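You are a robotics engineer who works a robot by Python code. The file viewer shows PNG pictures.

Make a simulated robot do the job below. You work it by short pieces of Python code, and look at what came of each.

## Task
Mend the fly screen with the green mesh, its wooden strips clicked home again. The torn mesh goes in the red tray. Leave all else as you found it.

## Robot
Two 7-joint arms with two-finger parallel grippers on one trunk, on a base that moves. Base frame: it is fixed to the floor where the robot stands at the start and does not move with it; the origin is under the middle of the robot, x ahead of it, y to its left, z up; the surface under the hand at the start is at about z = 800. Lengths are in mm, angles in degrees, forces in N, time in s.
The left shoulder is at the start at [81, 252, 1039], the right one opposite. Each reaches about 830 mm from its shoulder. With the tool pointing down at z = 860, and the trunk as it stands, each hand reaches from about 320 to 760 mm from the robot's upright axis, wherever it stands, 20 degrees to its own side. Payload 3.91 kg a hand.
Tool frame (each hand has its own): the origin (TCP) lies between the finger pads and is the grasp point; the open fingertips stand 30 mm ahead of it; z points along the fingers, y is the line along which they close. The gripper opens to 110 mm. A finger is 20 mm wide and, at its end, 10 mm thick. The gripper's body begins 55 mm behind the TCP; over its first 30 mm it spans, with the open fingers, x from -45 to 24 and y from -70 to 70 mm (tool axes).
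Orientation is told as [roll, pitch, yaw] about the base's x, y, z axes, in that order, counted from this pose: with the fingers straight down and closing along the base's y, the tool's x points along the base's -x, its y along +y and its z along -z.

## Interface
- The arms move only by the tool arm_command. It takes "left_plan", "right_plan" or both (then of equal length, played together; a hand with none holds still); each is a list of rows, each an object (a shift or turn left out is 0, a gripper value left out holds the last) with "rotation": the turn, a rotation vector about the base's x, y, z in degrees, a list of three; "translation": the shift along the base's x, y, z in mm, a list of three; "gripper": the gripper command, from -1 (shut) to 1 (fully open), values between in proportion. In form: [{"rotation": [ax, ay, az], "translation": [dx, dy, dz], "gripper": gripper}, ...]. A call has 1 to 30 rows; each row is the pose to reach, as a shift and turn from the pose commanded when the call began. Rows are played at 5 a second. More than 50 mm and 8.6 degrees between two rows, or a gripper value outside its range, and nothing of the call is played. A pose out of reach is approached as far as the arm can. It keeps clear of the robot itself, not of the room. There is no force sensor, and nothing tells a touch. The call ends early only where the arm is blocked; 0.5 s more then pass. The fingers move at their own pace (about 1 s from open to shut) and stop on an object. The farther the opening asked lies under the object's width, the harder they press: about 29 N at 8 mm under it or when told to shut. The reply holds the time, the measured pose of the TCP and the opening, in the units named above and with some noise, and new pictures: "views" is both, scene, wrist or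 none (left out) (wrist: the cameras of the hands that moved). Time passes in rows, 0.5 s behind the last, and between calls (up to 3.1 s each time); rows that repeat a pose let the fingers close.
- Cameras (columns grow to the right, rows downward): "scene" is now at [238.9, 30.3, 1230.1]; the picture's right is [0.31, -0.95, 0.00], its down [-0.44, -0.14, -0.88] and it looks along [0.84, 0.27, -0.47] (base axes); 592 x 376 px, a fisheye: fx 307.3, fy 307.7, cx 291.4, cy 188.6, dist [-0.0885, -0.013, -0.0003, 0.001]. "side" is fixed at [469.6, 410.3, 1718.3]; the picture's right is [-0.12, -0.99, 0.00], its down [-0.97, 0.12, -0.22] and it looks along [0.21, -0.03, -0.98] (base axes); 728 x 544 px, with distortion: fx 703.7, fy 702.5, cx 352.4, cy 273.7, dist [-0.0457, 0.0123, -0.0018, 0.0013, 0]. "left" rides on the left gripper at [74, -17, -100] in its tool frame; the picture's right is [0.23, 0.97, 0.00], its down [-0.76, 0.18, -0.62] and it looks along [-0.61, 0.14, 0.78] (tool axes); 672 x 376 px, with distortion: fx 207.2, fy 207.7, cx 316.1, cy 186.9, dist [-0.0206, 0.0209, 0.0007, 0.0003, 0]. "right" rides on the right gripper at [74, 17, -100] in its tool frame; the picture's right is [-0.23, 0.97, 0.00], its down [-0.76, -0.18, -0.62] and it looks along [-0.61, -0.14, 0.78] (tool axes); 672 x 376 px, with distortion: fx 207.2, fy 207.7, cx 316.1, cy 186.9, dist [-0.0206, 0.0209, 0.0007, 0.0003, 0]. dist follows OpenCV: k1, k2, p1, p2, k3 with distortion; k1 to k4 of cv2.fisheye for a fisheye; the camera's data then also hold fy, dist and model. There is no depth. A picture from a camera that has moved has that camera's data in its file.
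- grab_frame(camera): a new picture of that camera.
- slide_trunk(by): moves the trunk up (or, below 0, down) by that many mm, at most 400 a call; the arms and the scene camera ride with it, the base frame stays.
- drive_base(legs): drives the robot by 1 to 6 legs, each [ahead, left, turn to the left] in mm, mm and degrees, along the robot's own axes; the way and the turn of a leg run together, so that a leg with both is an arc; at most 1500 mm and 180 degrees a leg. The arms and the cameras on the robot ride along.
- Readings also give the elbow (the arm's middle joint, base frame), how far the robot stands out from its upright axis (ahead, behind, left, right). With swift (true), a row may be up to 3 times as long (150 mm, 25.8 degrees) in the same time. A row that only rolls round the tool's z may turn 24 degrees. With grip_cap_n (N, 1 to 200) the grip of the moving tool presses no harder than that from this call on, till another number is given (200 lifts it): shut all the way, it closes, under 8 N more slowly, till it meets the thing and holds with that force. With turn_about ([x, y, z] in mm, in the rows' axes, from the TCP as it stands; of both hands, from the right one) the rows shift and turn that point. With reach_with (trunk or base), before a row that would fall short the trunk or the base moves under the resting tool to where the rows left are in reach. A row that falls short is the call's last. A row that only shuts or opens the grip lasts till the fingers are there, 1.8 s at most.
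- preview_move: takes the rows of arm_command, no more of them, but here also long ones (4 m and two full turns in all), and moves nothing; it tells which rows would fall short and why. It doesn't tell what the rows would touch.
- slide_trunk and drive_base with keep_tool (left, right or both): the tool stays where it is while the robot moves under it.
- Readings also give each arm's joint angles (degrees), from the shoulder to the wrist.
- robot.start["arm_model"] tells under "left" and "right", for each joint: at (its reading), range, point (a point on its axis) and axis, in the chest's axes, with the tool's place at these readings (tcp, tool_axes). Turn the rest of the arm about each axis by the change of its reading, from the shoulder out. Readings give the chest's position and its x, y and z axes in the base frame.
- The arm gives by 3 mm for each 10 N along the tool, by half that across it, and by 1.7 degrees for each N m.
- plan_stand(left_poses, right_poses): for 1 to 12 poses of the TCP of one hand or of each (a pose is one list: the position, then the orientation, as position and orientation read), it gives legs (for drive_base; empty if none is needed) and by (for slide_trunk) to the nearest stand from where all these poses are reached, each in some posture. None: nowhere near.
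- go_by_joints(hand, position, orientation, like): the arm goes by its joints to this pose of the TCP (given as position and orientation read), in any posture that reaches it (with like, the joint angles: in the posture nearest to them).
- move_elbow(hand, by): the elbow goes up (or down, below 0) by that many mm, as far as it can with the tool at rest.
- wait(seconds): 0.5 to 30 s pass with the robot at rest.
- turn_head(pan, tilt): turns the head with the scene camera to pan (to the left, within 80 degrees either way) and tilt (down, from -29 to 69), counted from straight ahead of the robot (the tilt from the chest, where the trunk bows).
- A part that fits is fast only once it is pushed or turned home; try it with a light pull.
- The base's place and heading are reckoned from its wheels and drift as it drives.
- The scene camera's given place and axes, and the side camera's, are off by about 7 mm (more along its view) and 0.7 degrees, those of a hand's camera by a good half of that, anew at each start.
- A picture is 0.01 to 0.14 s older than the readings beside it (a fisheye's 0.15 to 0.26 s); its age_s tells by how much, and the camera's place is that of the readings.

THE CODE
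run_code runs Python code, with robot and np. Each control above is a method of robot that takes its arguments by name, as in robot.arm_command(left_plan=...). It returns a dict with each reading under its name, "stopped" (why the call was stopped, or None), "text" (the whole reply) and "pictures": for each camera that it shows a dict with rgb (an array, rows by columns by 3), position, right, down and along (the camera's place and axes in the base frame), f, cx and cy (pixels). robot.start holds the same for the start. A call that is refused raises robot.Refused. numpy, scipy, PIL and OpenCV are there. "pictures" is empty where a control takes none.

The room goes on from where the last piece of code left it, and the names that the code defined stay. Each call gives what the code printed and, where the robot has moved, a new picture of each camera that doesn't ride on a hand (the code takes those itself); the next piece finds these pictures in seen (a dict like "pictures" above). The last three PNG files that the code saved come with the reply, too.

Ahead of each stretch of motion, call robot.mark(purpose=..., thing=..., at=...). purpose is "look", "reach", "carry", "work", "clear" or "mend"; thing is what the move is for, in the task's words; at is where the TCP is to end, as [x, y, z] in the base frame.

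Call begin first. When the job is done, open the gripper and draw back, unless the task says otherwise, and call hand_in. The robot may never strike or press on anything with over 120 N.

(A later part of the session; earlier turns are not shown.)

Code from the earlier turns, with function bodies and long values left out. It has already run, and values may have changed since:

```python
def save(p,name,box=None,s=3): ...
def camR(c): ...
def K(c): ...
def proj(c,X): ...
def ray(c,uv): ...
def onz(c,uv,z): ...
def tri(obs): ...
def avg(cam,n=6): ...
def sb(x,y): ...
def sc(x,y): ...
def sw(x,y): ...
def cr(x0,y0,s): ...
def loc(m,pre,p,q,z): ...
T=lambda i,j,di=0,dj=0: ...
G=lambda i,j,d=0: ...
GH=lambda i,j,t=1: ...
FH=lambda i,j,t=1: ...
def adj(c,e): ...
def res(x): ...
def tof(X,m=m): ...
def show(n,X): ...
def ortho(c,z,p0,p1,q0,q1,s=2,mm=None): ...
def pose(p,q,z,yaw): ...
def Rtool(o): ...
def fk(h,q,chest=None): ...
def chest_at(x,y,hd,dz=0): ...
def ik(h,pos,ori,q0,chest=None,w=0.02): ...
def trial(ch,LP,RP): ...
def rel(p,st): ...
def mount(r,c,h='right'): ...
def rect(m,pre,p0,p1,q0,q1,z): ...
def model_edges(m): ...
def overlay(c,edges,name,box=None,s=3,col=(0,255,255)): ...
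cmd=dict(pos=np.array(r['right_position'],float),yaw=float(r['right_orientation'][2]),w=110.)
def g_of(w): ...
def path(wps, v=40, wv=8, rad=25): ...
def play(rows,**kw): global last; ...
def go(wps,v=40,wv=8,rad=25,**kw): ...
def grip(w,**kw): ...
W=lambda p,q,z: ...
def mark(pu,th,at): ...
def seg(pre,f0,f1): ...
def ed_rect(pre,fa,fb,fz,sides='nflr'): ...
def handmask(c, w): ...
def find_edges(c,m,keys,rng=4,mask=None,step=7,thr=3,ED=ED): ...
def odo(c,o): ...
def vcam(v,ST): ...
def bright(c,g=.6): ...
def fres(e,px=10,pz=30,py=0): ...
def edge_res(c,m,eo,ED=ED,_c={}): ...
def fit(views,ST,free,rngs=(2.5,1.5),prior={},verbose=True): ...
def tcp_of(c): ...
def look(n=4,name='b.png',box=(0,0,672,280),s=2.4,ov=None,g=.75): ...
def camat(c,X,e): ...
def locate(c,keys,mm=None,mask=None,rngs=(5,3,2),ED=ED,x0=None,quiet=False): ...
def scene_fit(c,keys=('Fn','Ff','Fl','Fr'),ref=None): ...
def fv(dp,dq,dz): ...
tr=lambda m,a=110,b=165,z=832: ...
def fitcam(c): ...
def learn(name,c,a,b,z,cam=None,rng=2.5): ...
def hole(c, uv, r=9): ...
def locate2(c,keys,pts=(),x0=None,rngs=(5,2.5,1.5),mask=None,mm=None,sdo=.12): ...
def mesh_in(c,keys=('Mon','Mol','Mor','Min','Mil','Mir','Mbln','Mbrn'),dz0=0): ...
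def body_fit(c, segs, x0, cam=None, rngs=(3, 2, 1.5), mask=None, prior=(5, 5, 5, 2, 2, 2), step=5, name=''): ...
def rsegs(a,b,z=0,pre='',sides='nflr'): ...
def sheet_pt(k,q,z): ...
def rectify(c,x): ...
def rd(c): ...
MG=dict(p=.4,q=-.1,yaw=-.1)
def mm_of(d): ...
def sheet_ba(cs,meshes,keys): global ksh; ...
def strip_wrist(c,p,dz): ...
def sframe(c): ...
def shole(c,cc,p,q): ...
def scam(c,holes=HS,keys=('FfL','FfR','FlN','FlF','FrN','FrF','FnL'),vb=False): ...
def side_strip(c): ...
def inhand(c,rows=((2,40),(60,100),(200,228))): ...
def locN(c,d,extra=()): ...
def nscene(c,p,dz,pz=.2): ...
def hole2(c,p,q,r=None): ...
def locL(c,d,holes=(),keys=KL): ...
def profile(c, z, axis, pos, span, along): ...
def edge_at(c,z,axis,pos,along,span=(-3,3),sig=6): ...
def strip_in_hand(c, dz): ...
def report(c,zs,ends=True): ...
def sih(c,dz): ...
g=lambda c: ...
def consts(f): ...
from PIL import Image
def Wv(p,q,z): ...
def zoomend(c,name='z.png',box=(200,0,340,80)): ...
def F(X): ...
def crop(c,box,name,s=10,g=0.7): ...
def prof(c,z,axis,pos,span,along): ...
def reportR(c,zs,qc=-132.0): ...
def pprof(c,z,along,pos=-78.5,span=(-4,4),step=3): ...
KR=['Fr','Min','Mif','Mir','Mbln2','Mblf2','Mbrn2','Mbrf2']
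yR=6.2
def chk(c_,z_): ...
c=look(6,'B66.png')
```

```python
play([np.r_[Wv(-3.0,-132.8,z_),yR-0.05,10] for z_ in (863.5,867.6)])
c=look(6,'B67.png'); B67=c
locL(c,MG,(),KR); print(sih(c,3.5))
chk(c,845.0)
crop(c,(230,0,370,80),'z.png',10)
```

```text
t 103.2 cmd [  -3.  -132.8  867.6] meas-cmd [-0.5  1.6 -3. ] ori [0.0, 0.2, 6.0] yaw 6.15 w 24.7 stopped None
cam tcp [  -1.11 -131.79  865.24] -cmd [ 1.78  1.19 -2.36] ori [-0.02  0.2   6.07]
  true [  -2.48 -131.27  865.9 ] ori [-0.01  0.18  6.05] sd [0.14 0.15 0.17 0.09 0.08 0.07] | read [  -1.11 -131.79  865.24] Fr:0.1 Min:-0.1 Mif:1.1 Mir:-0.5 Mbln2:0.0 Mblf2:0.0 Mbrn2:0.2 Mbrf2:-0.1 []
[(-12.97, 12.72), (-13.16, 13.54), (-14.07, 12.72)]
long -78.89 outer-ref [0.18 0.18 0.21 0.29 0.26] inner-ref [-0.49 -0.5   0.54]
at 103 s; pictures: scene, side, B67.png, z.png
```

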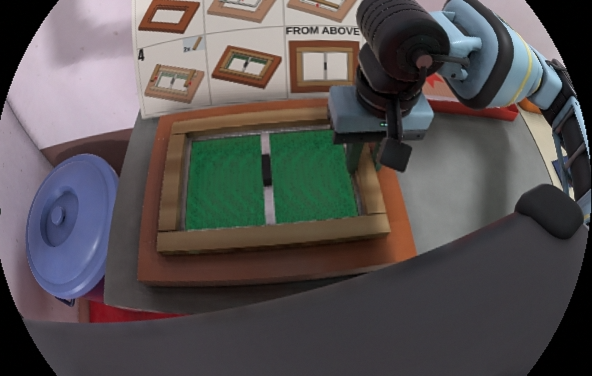

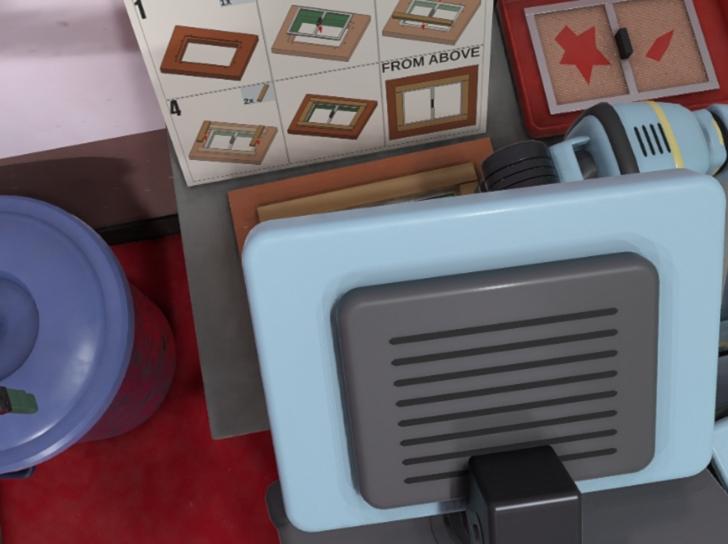

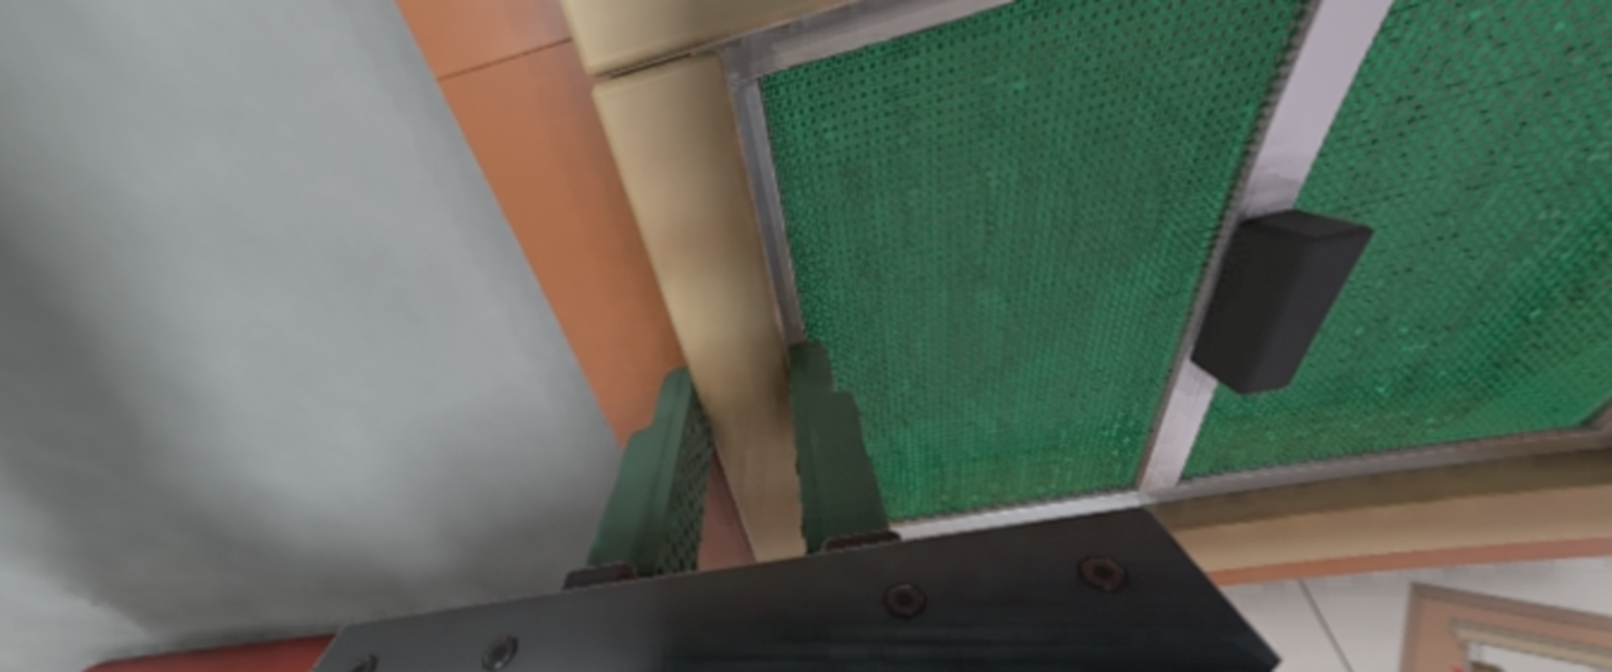

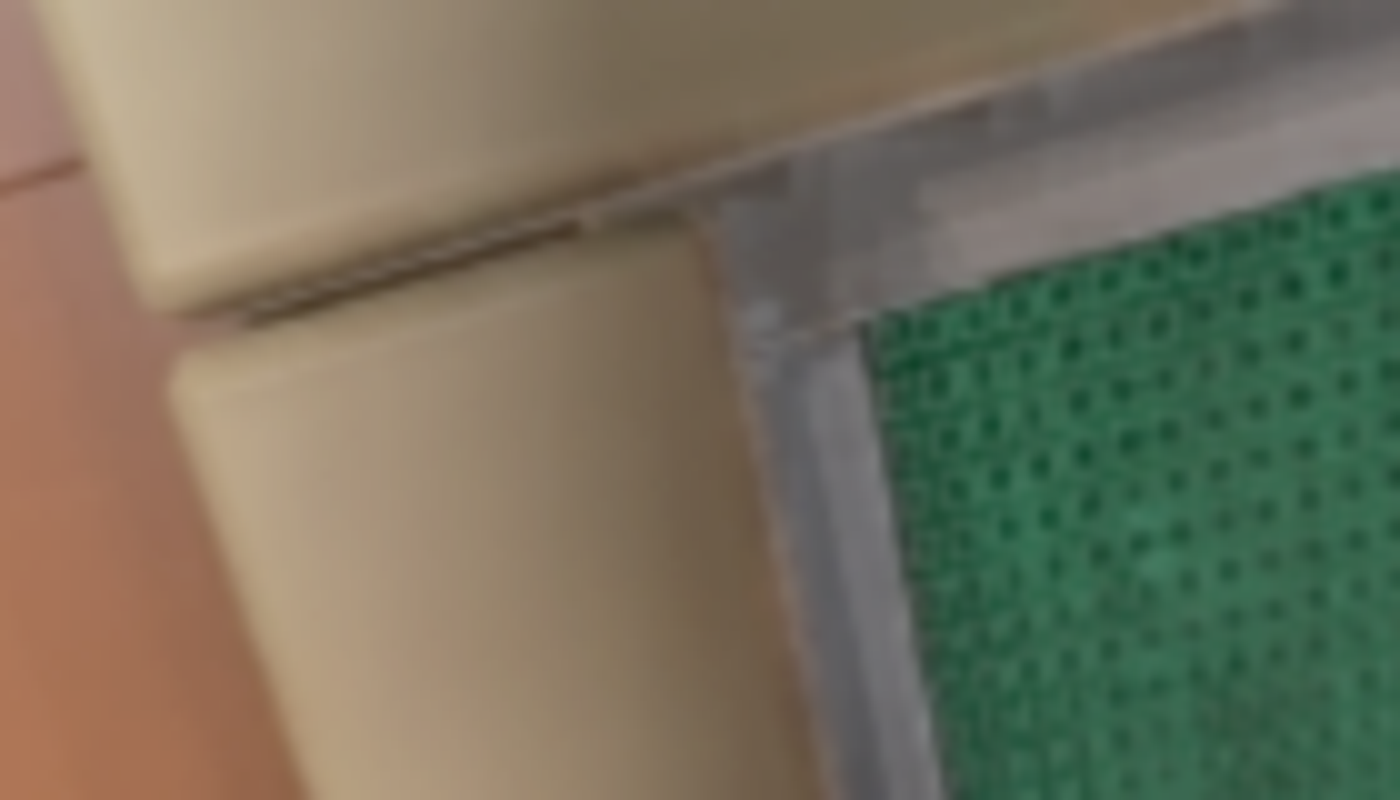

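```python
mark('clear','right short wooden strip',Wv(-3.0,-132.8,867.6))
grip(44)
c=look(6,'B68.png'); B68=c
locL(c,MG,(),KR)
chk(c,845.0)
crop(c,(230,0,370,80),'z.png',10)
```

```text
t 103.8 cmd [  -3.  -132.8  867.6] meas-cmd [ 0.7 -0.4 -2. ] ori [0.0, 0.2, 6.0] yaw 6.15 w 44.0 stopped None
cam tcp [  -1.4  -131.33  865.34] -cmd [ 1.45  1.62 -2.26] ori [-0.02  0.05  6.07]
  true [  -2.77 -132.6   867.04] ori [-0.05  0.06  6.04] sd [0.14 0.13 0.17 0.08 0.08 0.07] | read [  -1.4  -131.33  865.34] Fr:0.0 Min:-0.1 Mif:1.2 Mir:-0.4 Mbln2:0.0 Mblf2:0.2 Mbrn2:0.1 Mbrf2:0.1 []
long -78.9 outer-ref [0.25 0.28 0.3  0.38 0.21] inner-ref [-0.38 -0.43  0.47]
at 104 s; pictures: scene, side, B68.png, z.png
```

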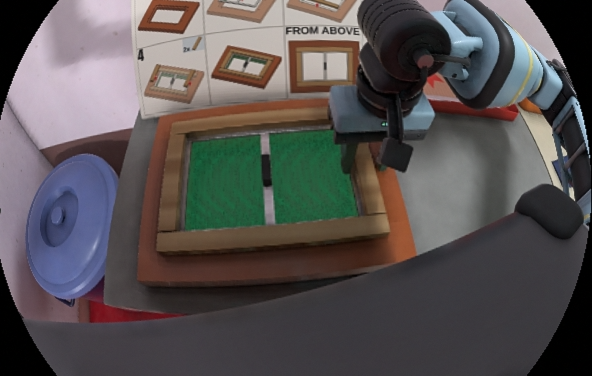

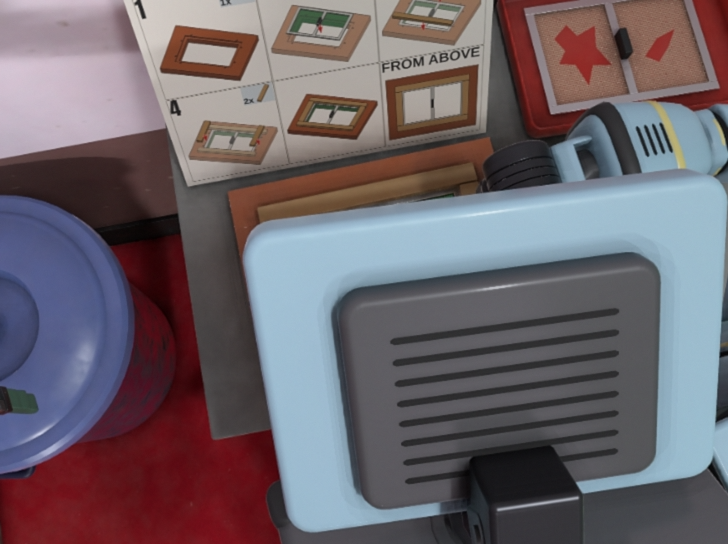

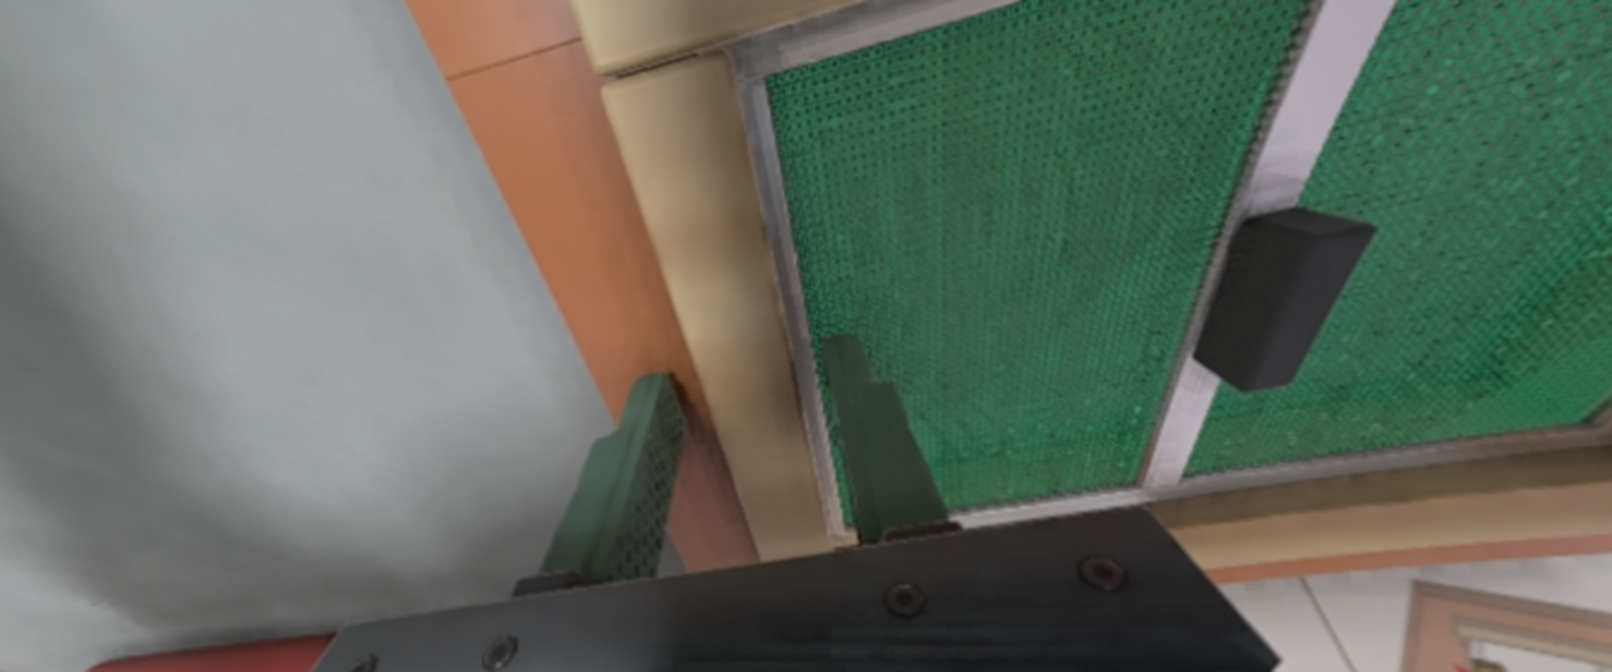

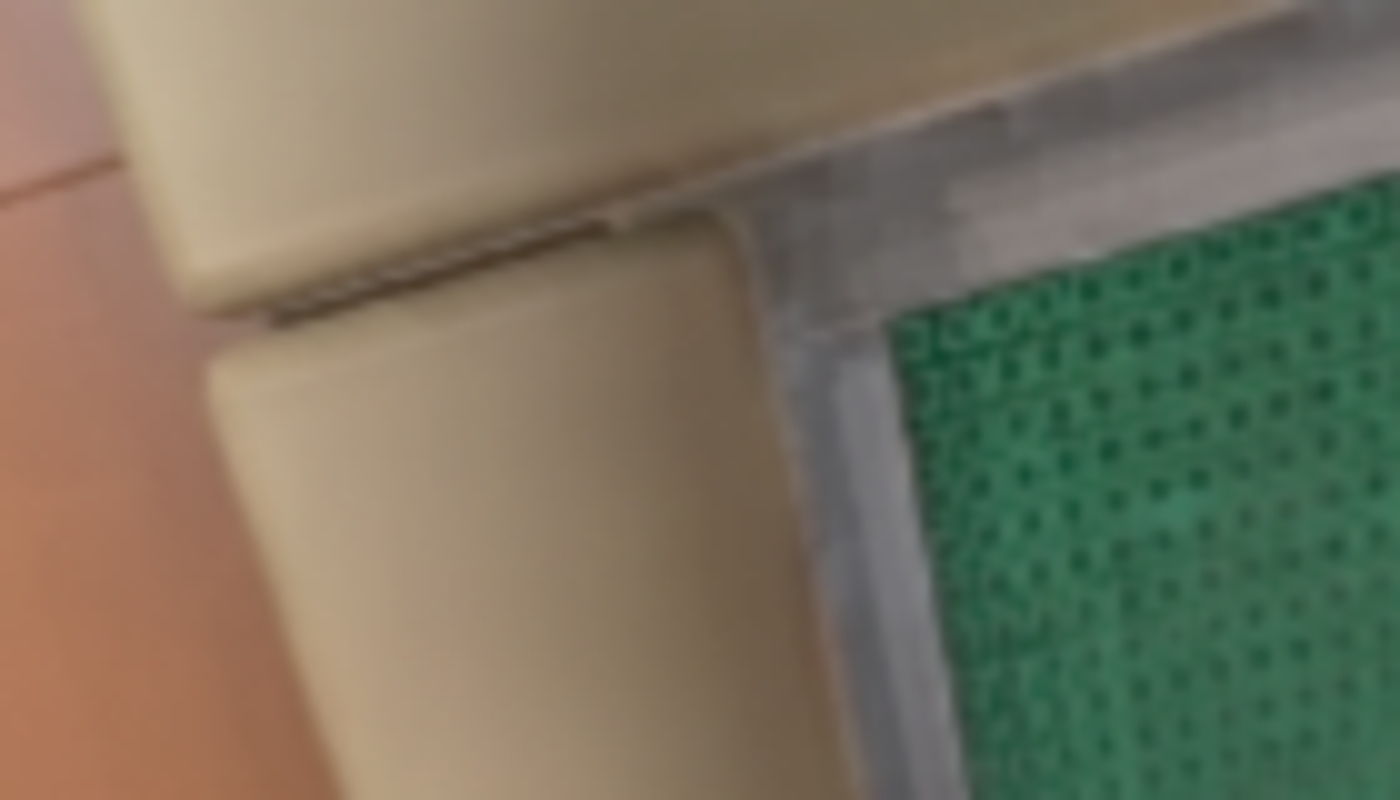

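```python
fin=Wv(-30,-250,985)
rows=path([(Wv(-3.0,-132.8,915),yR,50),(fin,yR,110)],v=40,rad=25)
for r_ in rows: print(F(r_[:3]).round(1), r_[3:].round(1))
plan=[{'translation':list(map(float,r_[:3]-cmd['pos'])),'rotation':[0,0,0]} for r_ in rows]
pv=robot.preview_move(right_plan=plan); print(pv['text'][:300])
```

```text
[  -3.  -132.8  878.8] [ 6.2 45.4]
[  -3.7 -135.8  908.5] [ 6.2 50.5]
[  -9.1 -159.3  930.8] [ 6.2 63.6]
[ -15.6 -187.5  947.7] [ 6.2 78. ]
[ -22.1 -215.7  964.5] [ 6.2 92.4]
[ -27.9 -240.8  979.5] [  6.2 105.3]
[ -30. -250.  985.] [  6.2 110. ]
every row is in reach
at 104 s; pictures: scene, side
```

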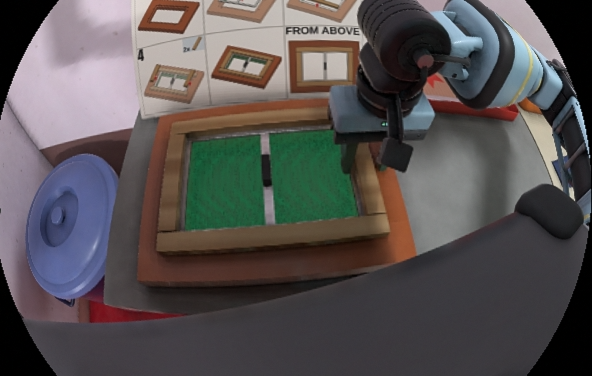

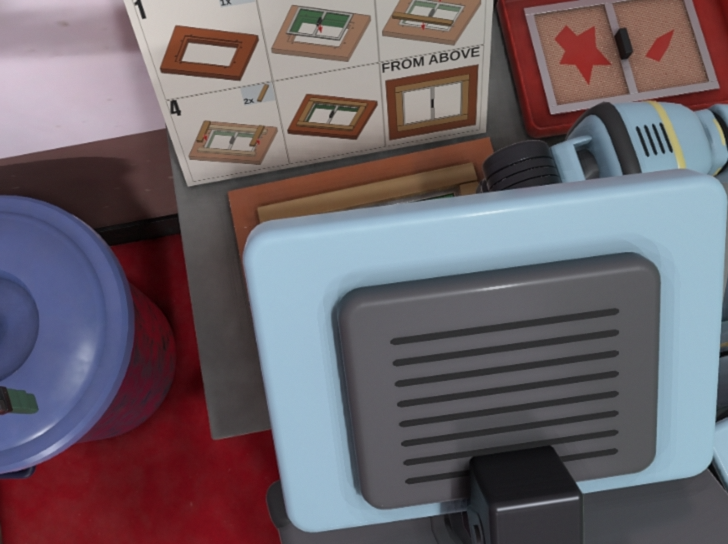

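```python
mark('clear','fly screen',fin)
play(rows)
c=look(6,'B69.png',box=(0,0,672,376)); B69=c
SF=avg('scene',8)
crop(SF,(110,60,450,300),'sf.png',4.5,0.8)
SD=avg('side',4)
crop(SD,(120,0,728,260),'sd.png',2.5,0.9)
```

```text
t 105.6 cmd [ -30. -250.  985.] meas-cmd [ 0.7 -0.1 -2.5] ori [0.2, 0.2, 6.0] yaw 6.2 w 110.2 stopped None
cam tcp [ -29.09 -250.03  983.01] -cmd [ 0.91  0.07 -1.99] ori [0.28 0.24 6.09]
at 106 s; pictures: scene, side, B69.png, sf.png, sd.png
```

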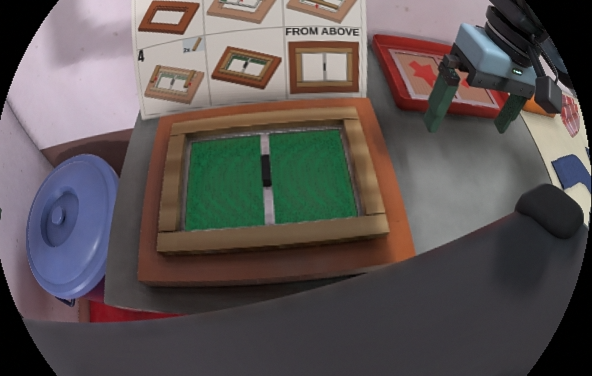

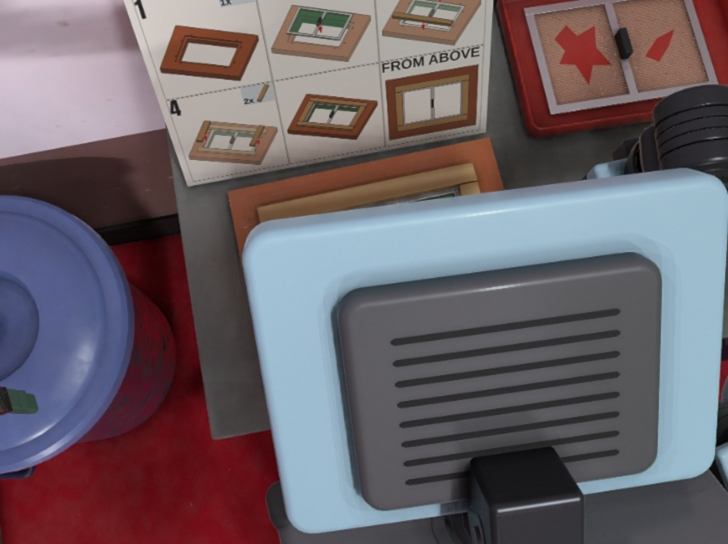

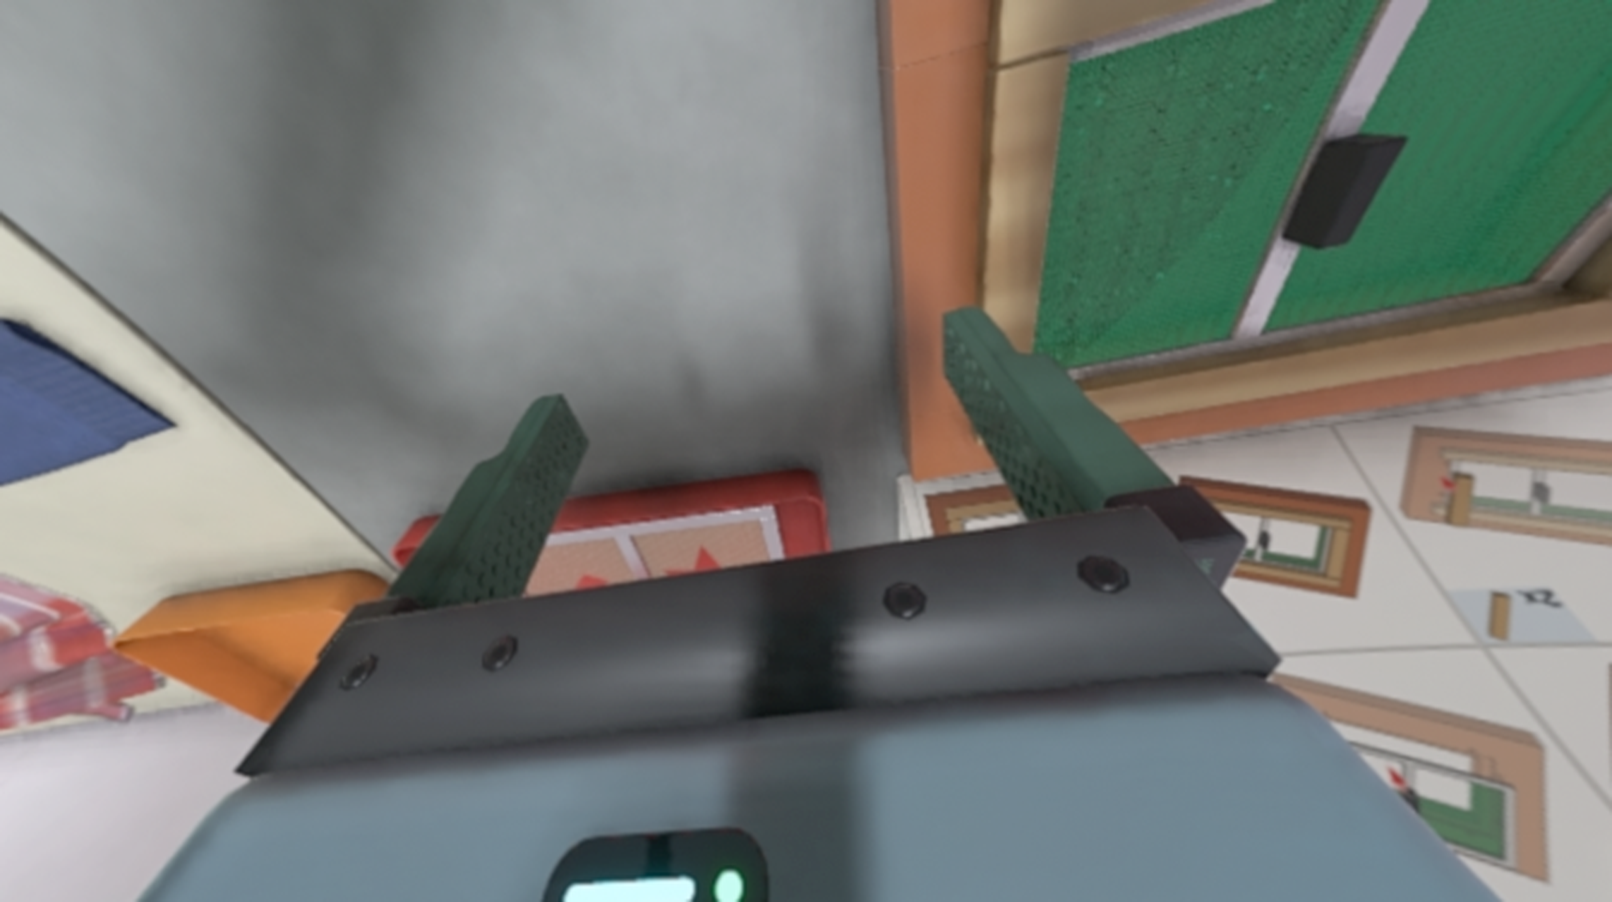

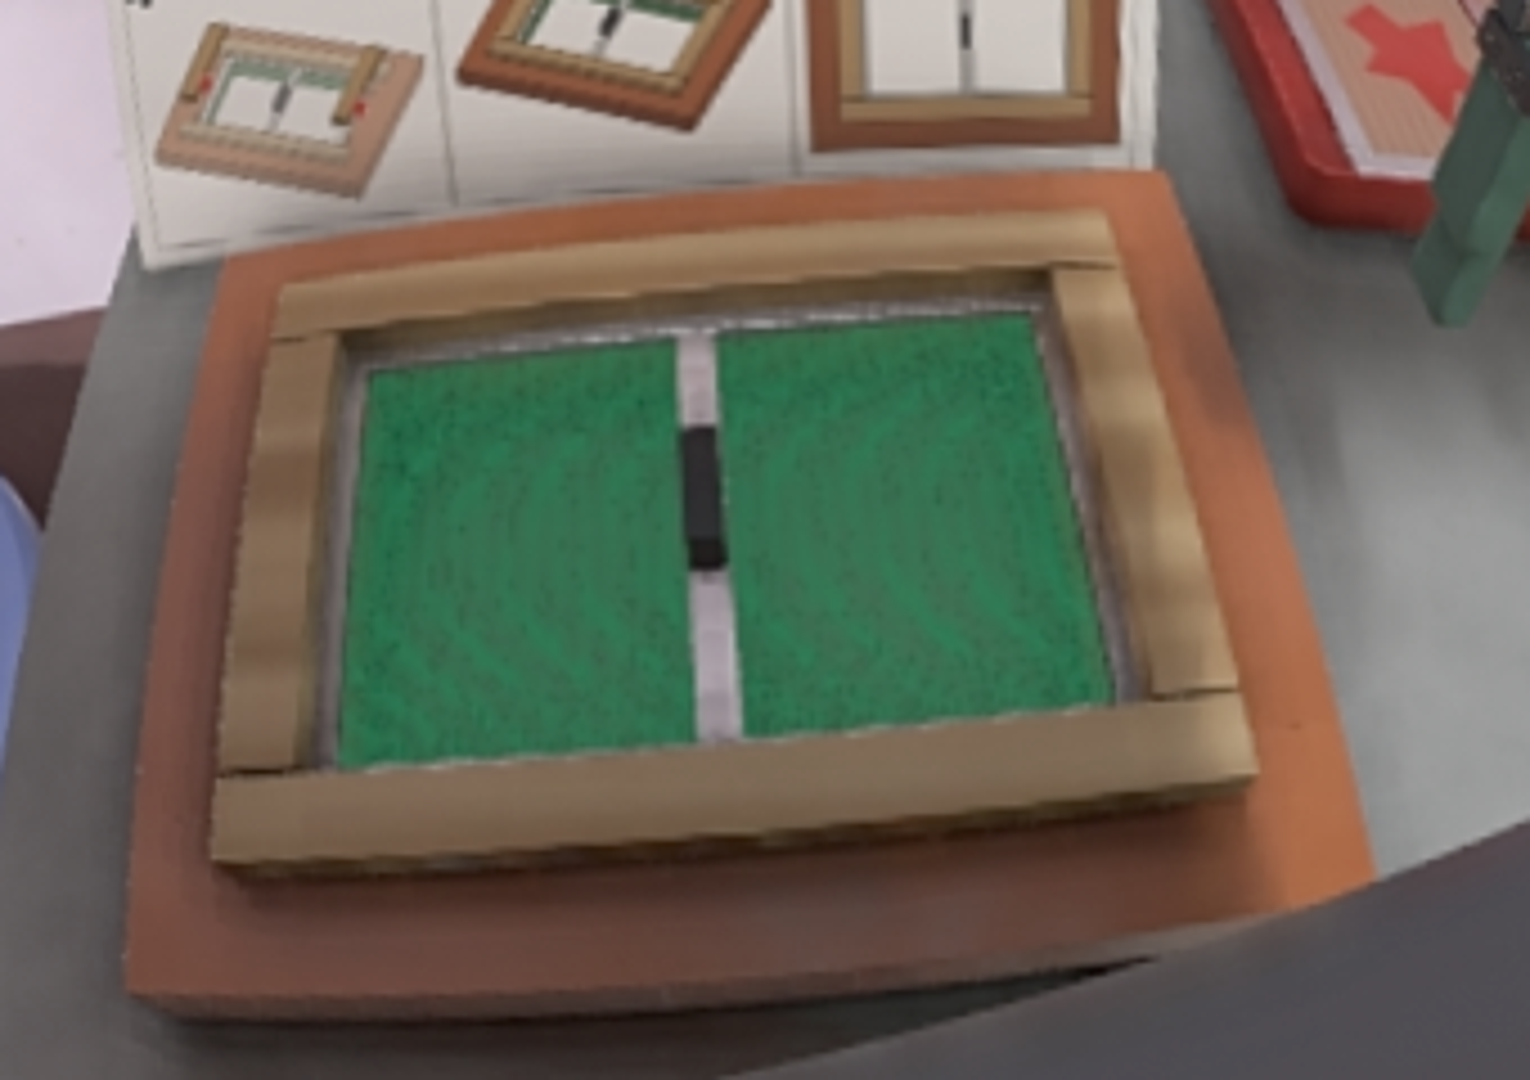

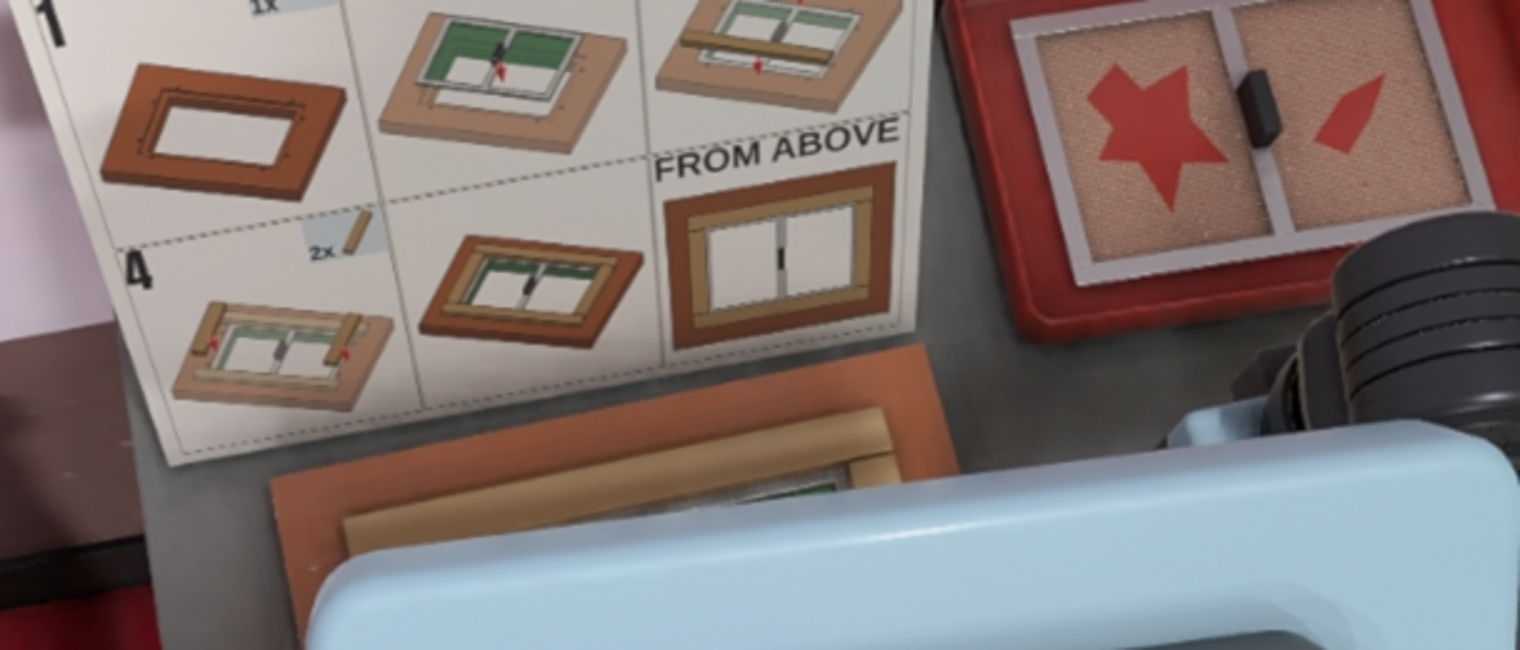

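```python
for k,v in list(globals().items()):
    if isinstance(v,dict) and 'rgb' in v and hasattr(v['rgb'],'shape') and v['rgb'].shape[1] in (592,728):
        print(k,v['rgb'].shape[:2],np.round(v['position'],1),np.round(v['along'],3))
s0=robot.start['pictures']['side']['rgb']
both=np.hstack([s0.astype(np.uint8),np.clip(SD['rgb'],0,255).astype(np.uint8)])
Image.fromarray(both).save('cmp.png')
```

```text
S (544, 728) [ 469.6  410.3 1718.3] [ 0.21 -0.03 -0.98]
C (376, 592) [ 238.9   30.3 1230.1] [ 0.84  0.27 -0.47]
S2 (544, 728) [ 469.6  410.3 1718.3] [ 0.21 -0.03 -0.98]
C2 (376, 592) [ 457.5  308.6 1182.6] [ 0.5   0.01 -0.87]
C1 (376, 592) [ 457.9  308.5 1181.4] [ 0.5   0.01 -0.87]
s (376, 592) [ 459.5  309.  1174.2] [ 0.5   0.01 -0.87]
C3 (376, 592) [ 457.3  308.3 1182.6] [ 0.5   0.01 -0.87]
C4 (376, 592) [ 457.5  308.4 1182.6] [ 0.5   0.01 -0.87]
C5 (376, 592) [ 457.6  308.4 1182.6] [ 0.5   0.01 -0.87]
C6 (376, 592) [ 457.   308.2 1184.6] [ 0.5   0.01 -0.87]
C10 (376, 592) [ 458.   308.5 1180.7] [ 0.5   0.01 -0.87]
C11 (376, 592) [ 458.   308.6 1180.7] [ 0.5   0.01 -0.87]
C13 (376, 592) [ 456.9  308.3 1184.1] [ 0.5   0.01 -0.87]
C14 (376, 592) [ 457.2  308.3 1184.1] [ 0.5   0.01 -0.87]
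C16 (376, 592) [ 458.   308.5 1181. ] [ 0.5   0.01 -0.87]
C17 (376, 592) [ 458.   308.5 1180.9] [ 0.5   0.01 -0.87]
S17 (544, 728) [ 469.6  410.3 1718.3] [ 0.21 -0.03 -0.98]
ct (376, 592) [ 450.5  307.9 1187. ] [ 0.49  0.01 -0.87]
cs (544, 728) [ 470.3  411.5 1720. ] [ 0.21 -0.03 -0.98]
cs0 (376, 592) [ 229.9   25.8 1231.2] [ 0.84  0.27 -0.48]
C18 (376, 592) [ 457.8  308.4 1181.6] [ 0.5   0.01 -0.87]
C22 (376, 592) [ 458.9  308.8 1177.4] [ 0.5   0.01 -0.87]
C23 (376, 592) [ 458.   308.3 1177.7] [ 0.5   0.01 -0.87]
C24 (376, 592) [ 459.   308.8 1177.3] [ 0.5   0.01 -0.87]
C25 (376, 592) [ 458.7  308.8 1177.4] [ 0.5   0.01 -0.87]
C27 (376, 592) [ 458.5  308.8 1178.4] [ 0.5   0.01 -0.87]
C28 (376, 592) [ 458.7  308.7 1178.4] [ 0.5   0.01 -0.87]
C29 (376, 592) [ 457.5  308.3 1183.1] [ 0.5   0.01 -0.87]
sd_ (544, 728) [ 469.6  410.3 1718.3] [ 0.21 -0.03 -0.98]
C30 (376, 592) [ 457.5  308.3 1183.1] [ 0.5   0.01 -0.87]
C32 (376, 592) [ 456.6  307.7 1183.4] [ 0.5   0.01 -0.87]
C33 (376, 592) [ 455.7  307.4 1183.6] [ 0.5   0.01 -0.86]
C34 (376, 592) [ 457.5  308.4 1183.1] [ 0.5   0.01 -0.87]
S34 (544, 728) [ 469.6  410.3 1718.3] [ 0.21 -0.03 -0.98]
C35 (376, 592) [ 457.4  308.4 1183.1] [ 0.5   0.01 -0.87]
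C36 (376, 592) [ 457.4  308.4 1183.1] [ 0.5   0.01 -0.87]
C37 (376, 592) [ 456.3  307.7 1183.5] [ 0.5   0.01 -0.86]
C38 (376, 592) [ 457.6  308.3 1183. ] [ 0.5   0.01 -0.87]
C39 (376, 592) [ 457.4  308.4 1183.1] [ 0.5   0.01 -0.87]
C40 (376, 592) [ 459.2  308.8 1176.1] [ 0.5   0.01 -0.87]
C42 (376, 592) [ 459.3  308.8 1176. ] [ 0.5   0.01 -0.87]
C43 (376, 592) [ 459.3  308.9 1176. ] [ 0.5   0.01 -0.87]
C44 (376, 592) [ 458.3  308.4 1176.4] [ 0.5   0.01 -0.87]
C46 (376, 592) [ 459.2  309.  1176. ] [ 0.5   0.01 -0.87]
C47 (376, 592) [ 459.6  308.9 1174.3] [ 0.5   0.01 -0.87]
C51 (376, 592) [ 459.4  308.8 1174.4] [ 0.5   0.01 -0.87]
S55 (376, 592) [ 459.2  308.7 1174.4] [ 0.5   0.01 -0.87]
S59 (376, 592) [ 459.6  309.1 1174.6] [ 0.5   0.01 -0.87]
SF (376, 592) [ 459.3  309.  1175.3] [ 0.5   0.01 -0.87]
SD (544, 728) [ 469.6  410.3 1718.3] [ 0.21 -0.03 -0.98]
at 106 s; pictures: cmp.png
```

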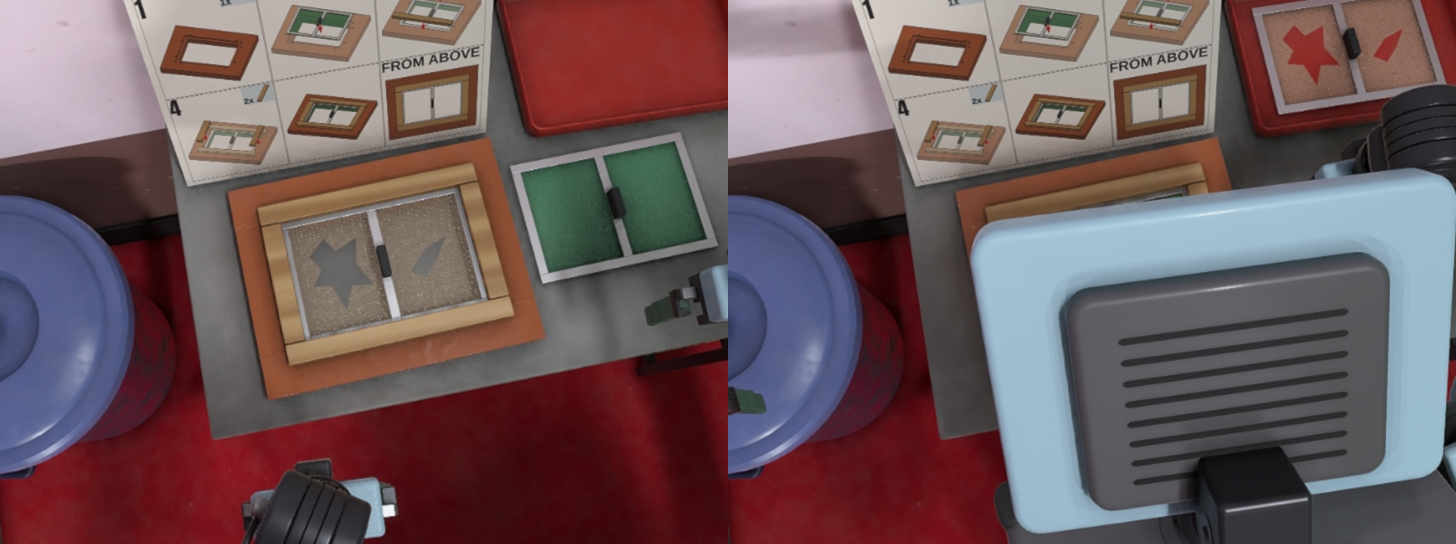

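Request:
hand_in()

```text
Handed in.
```

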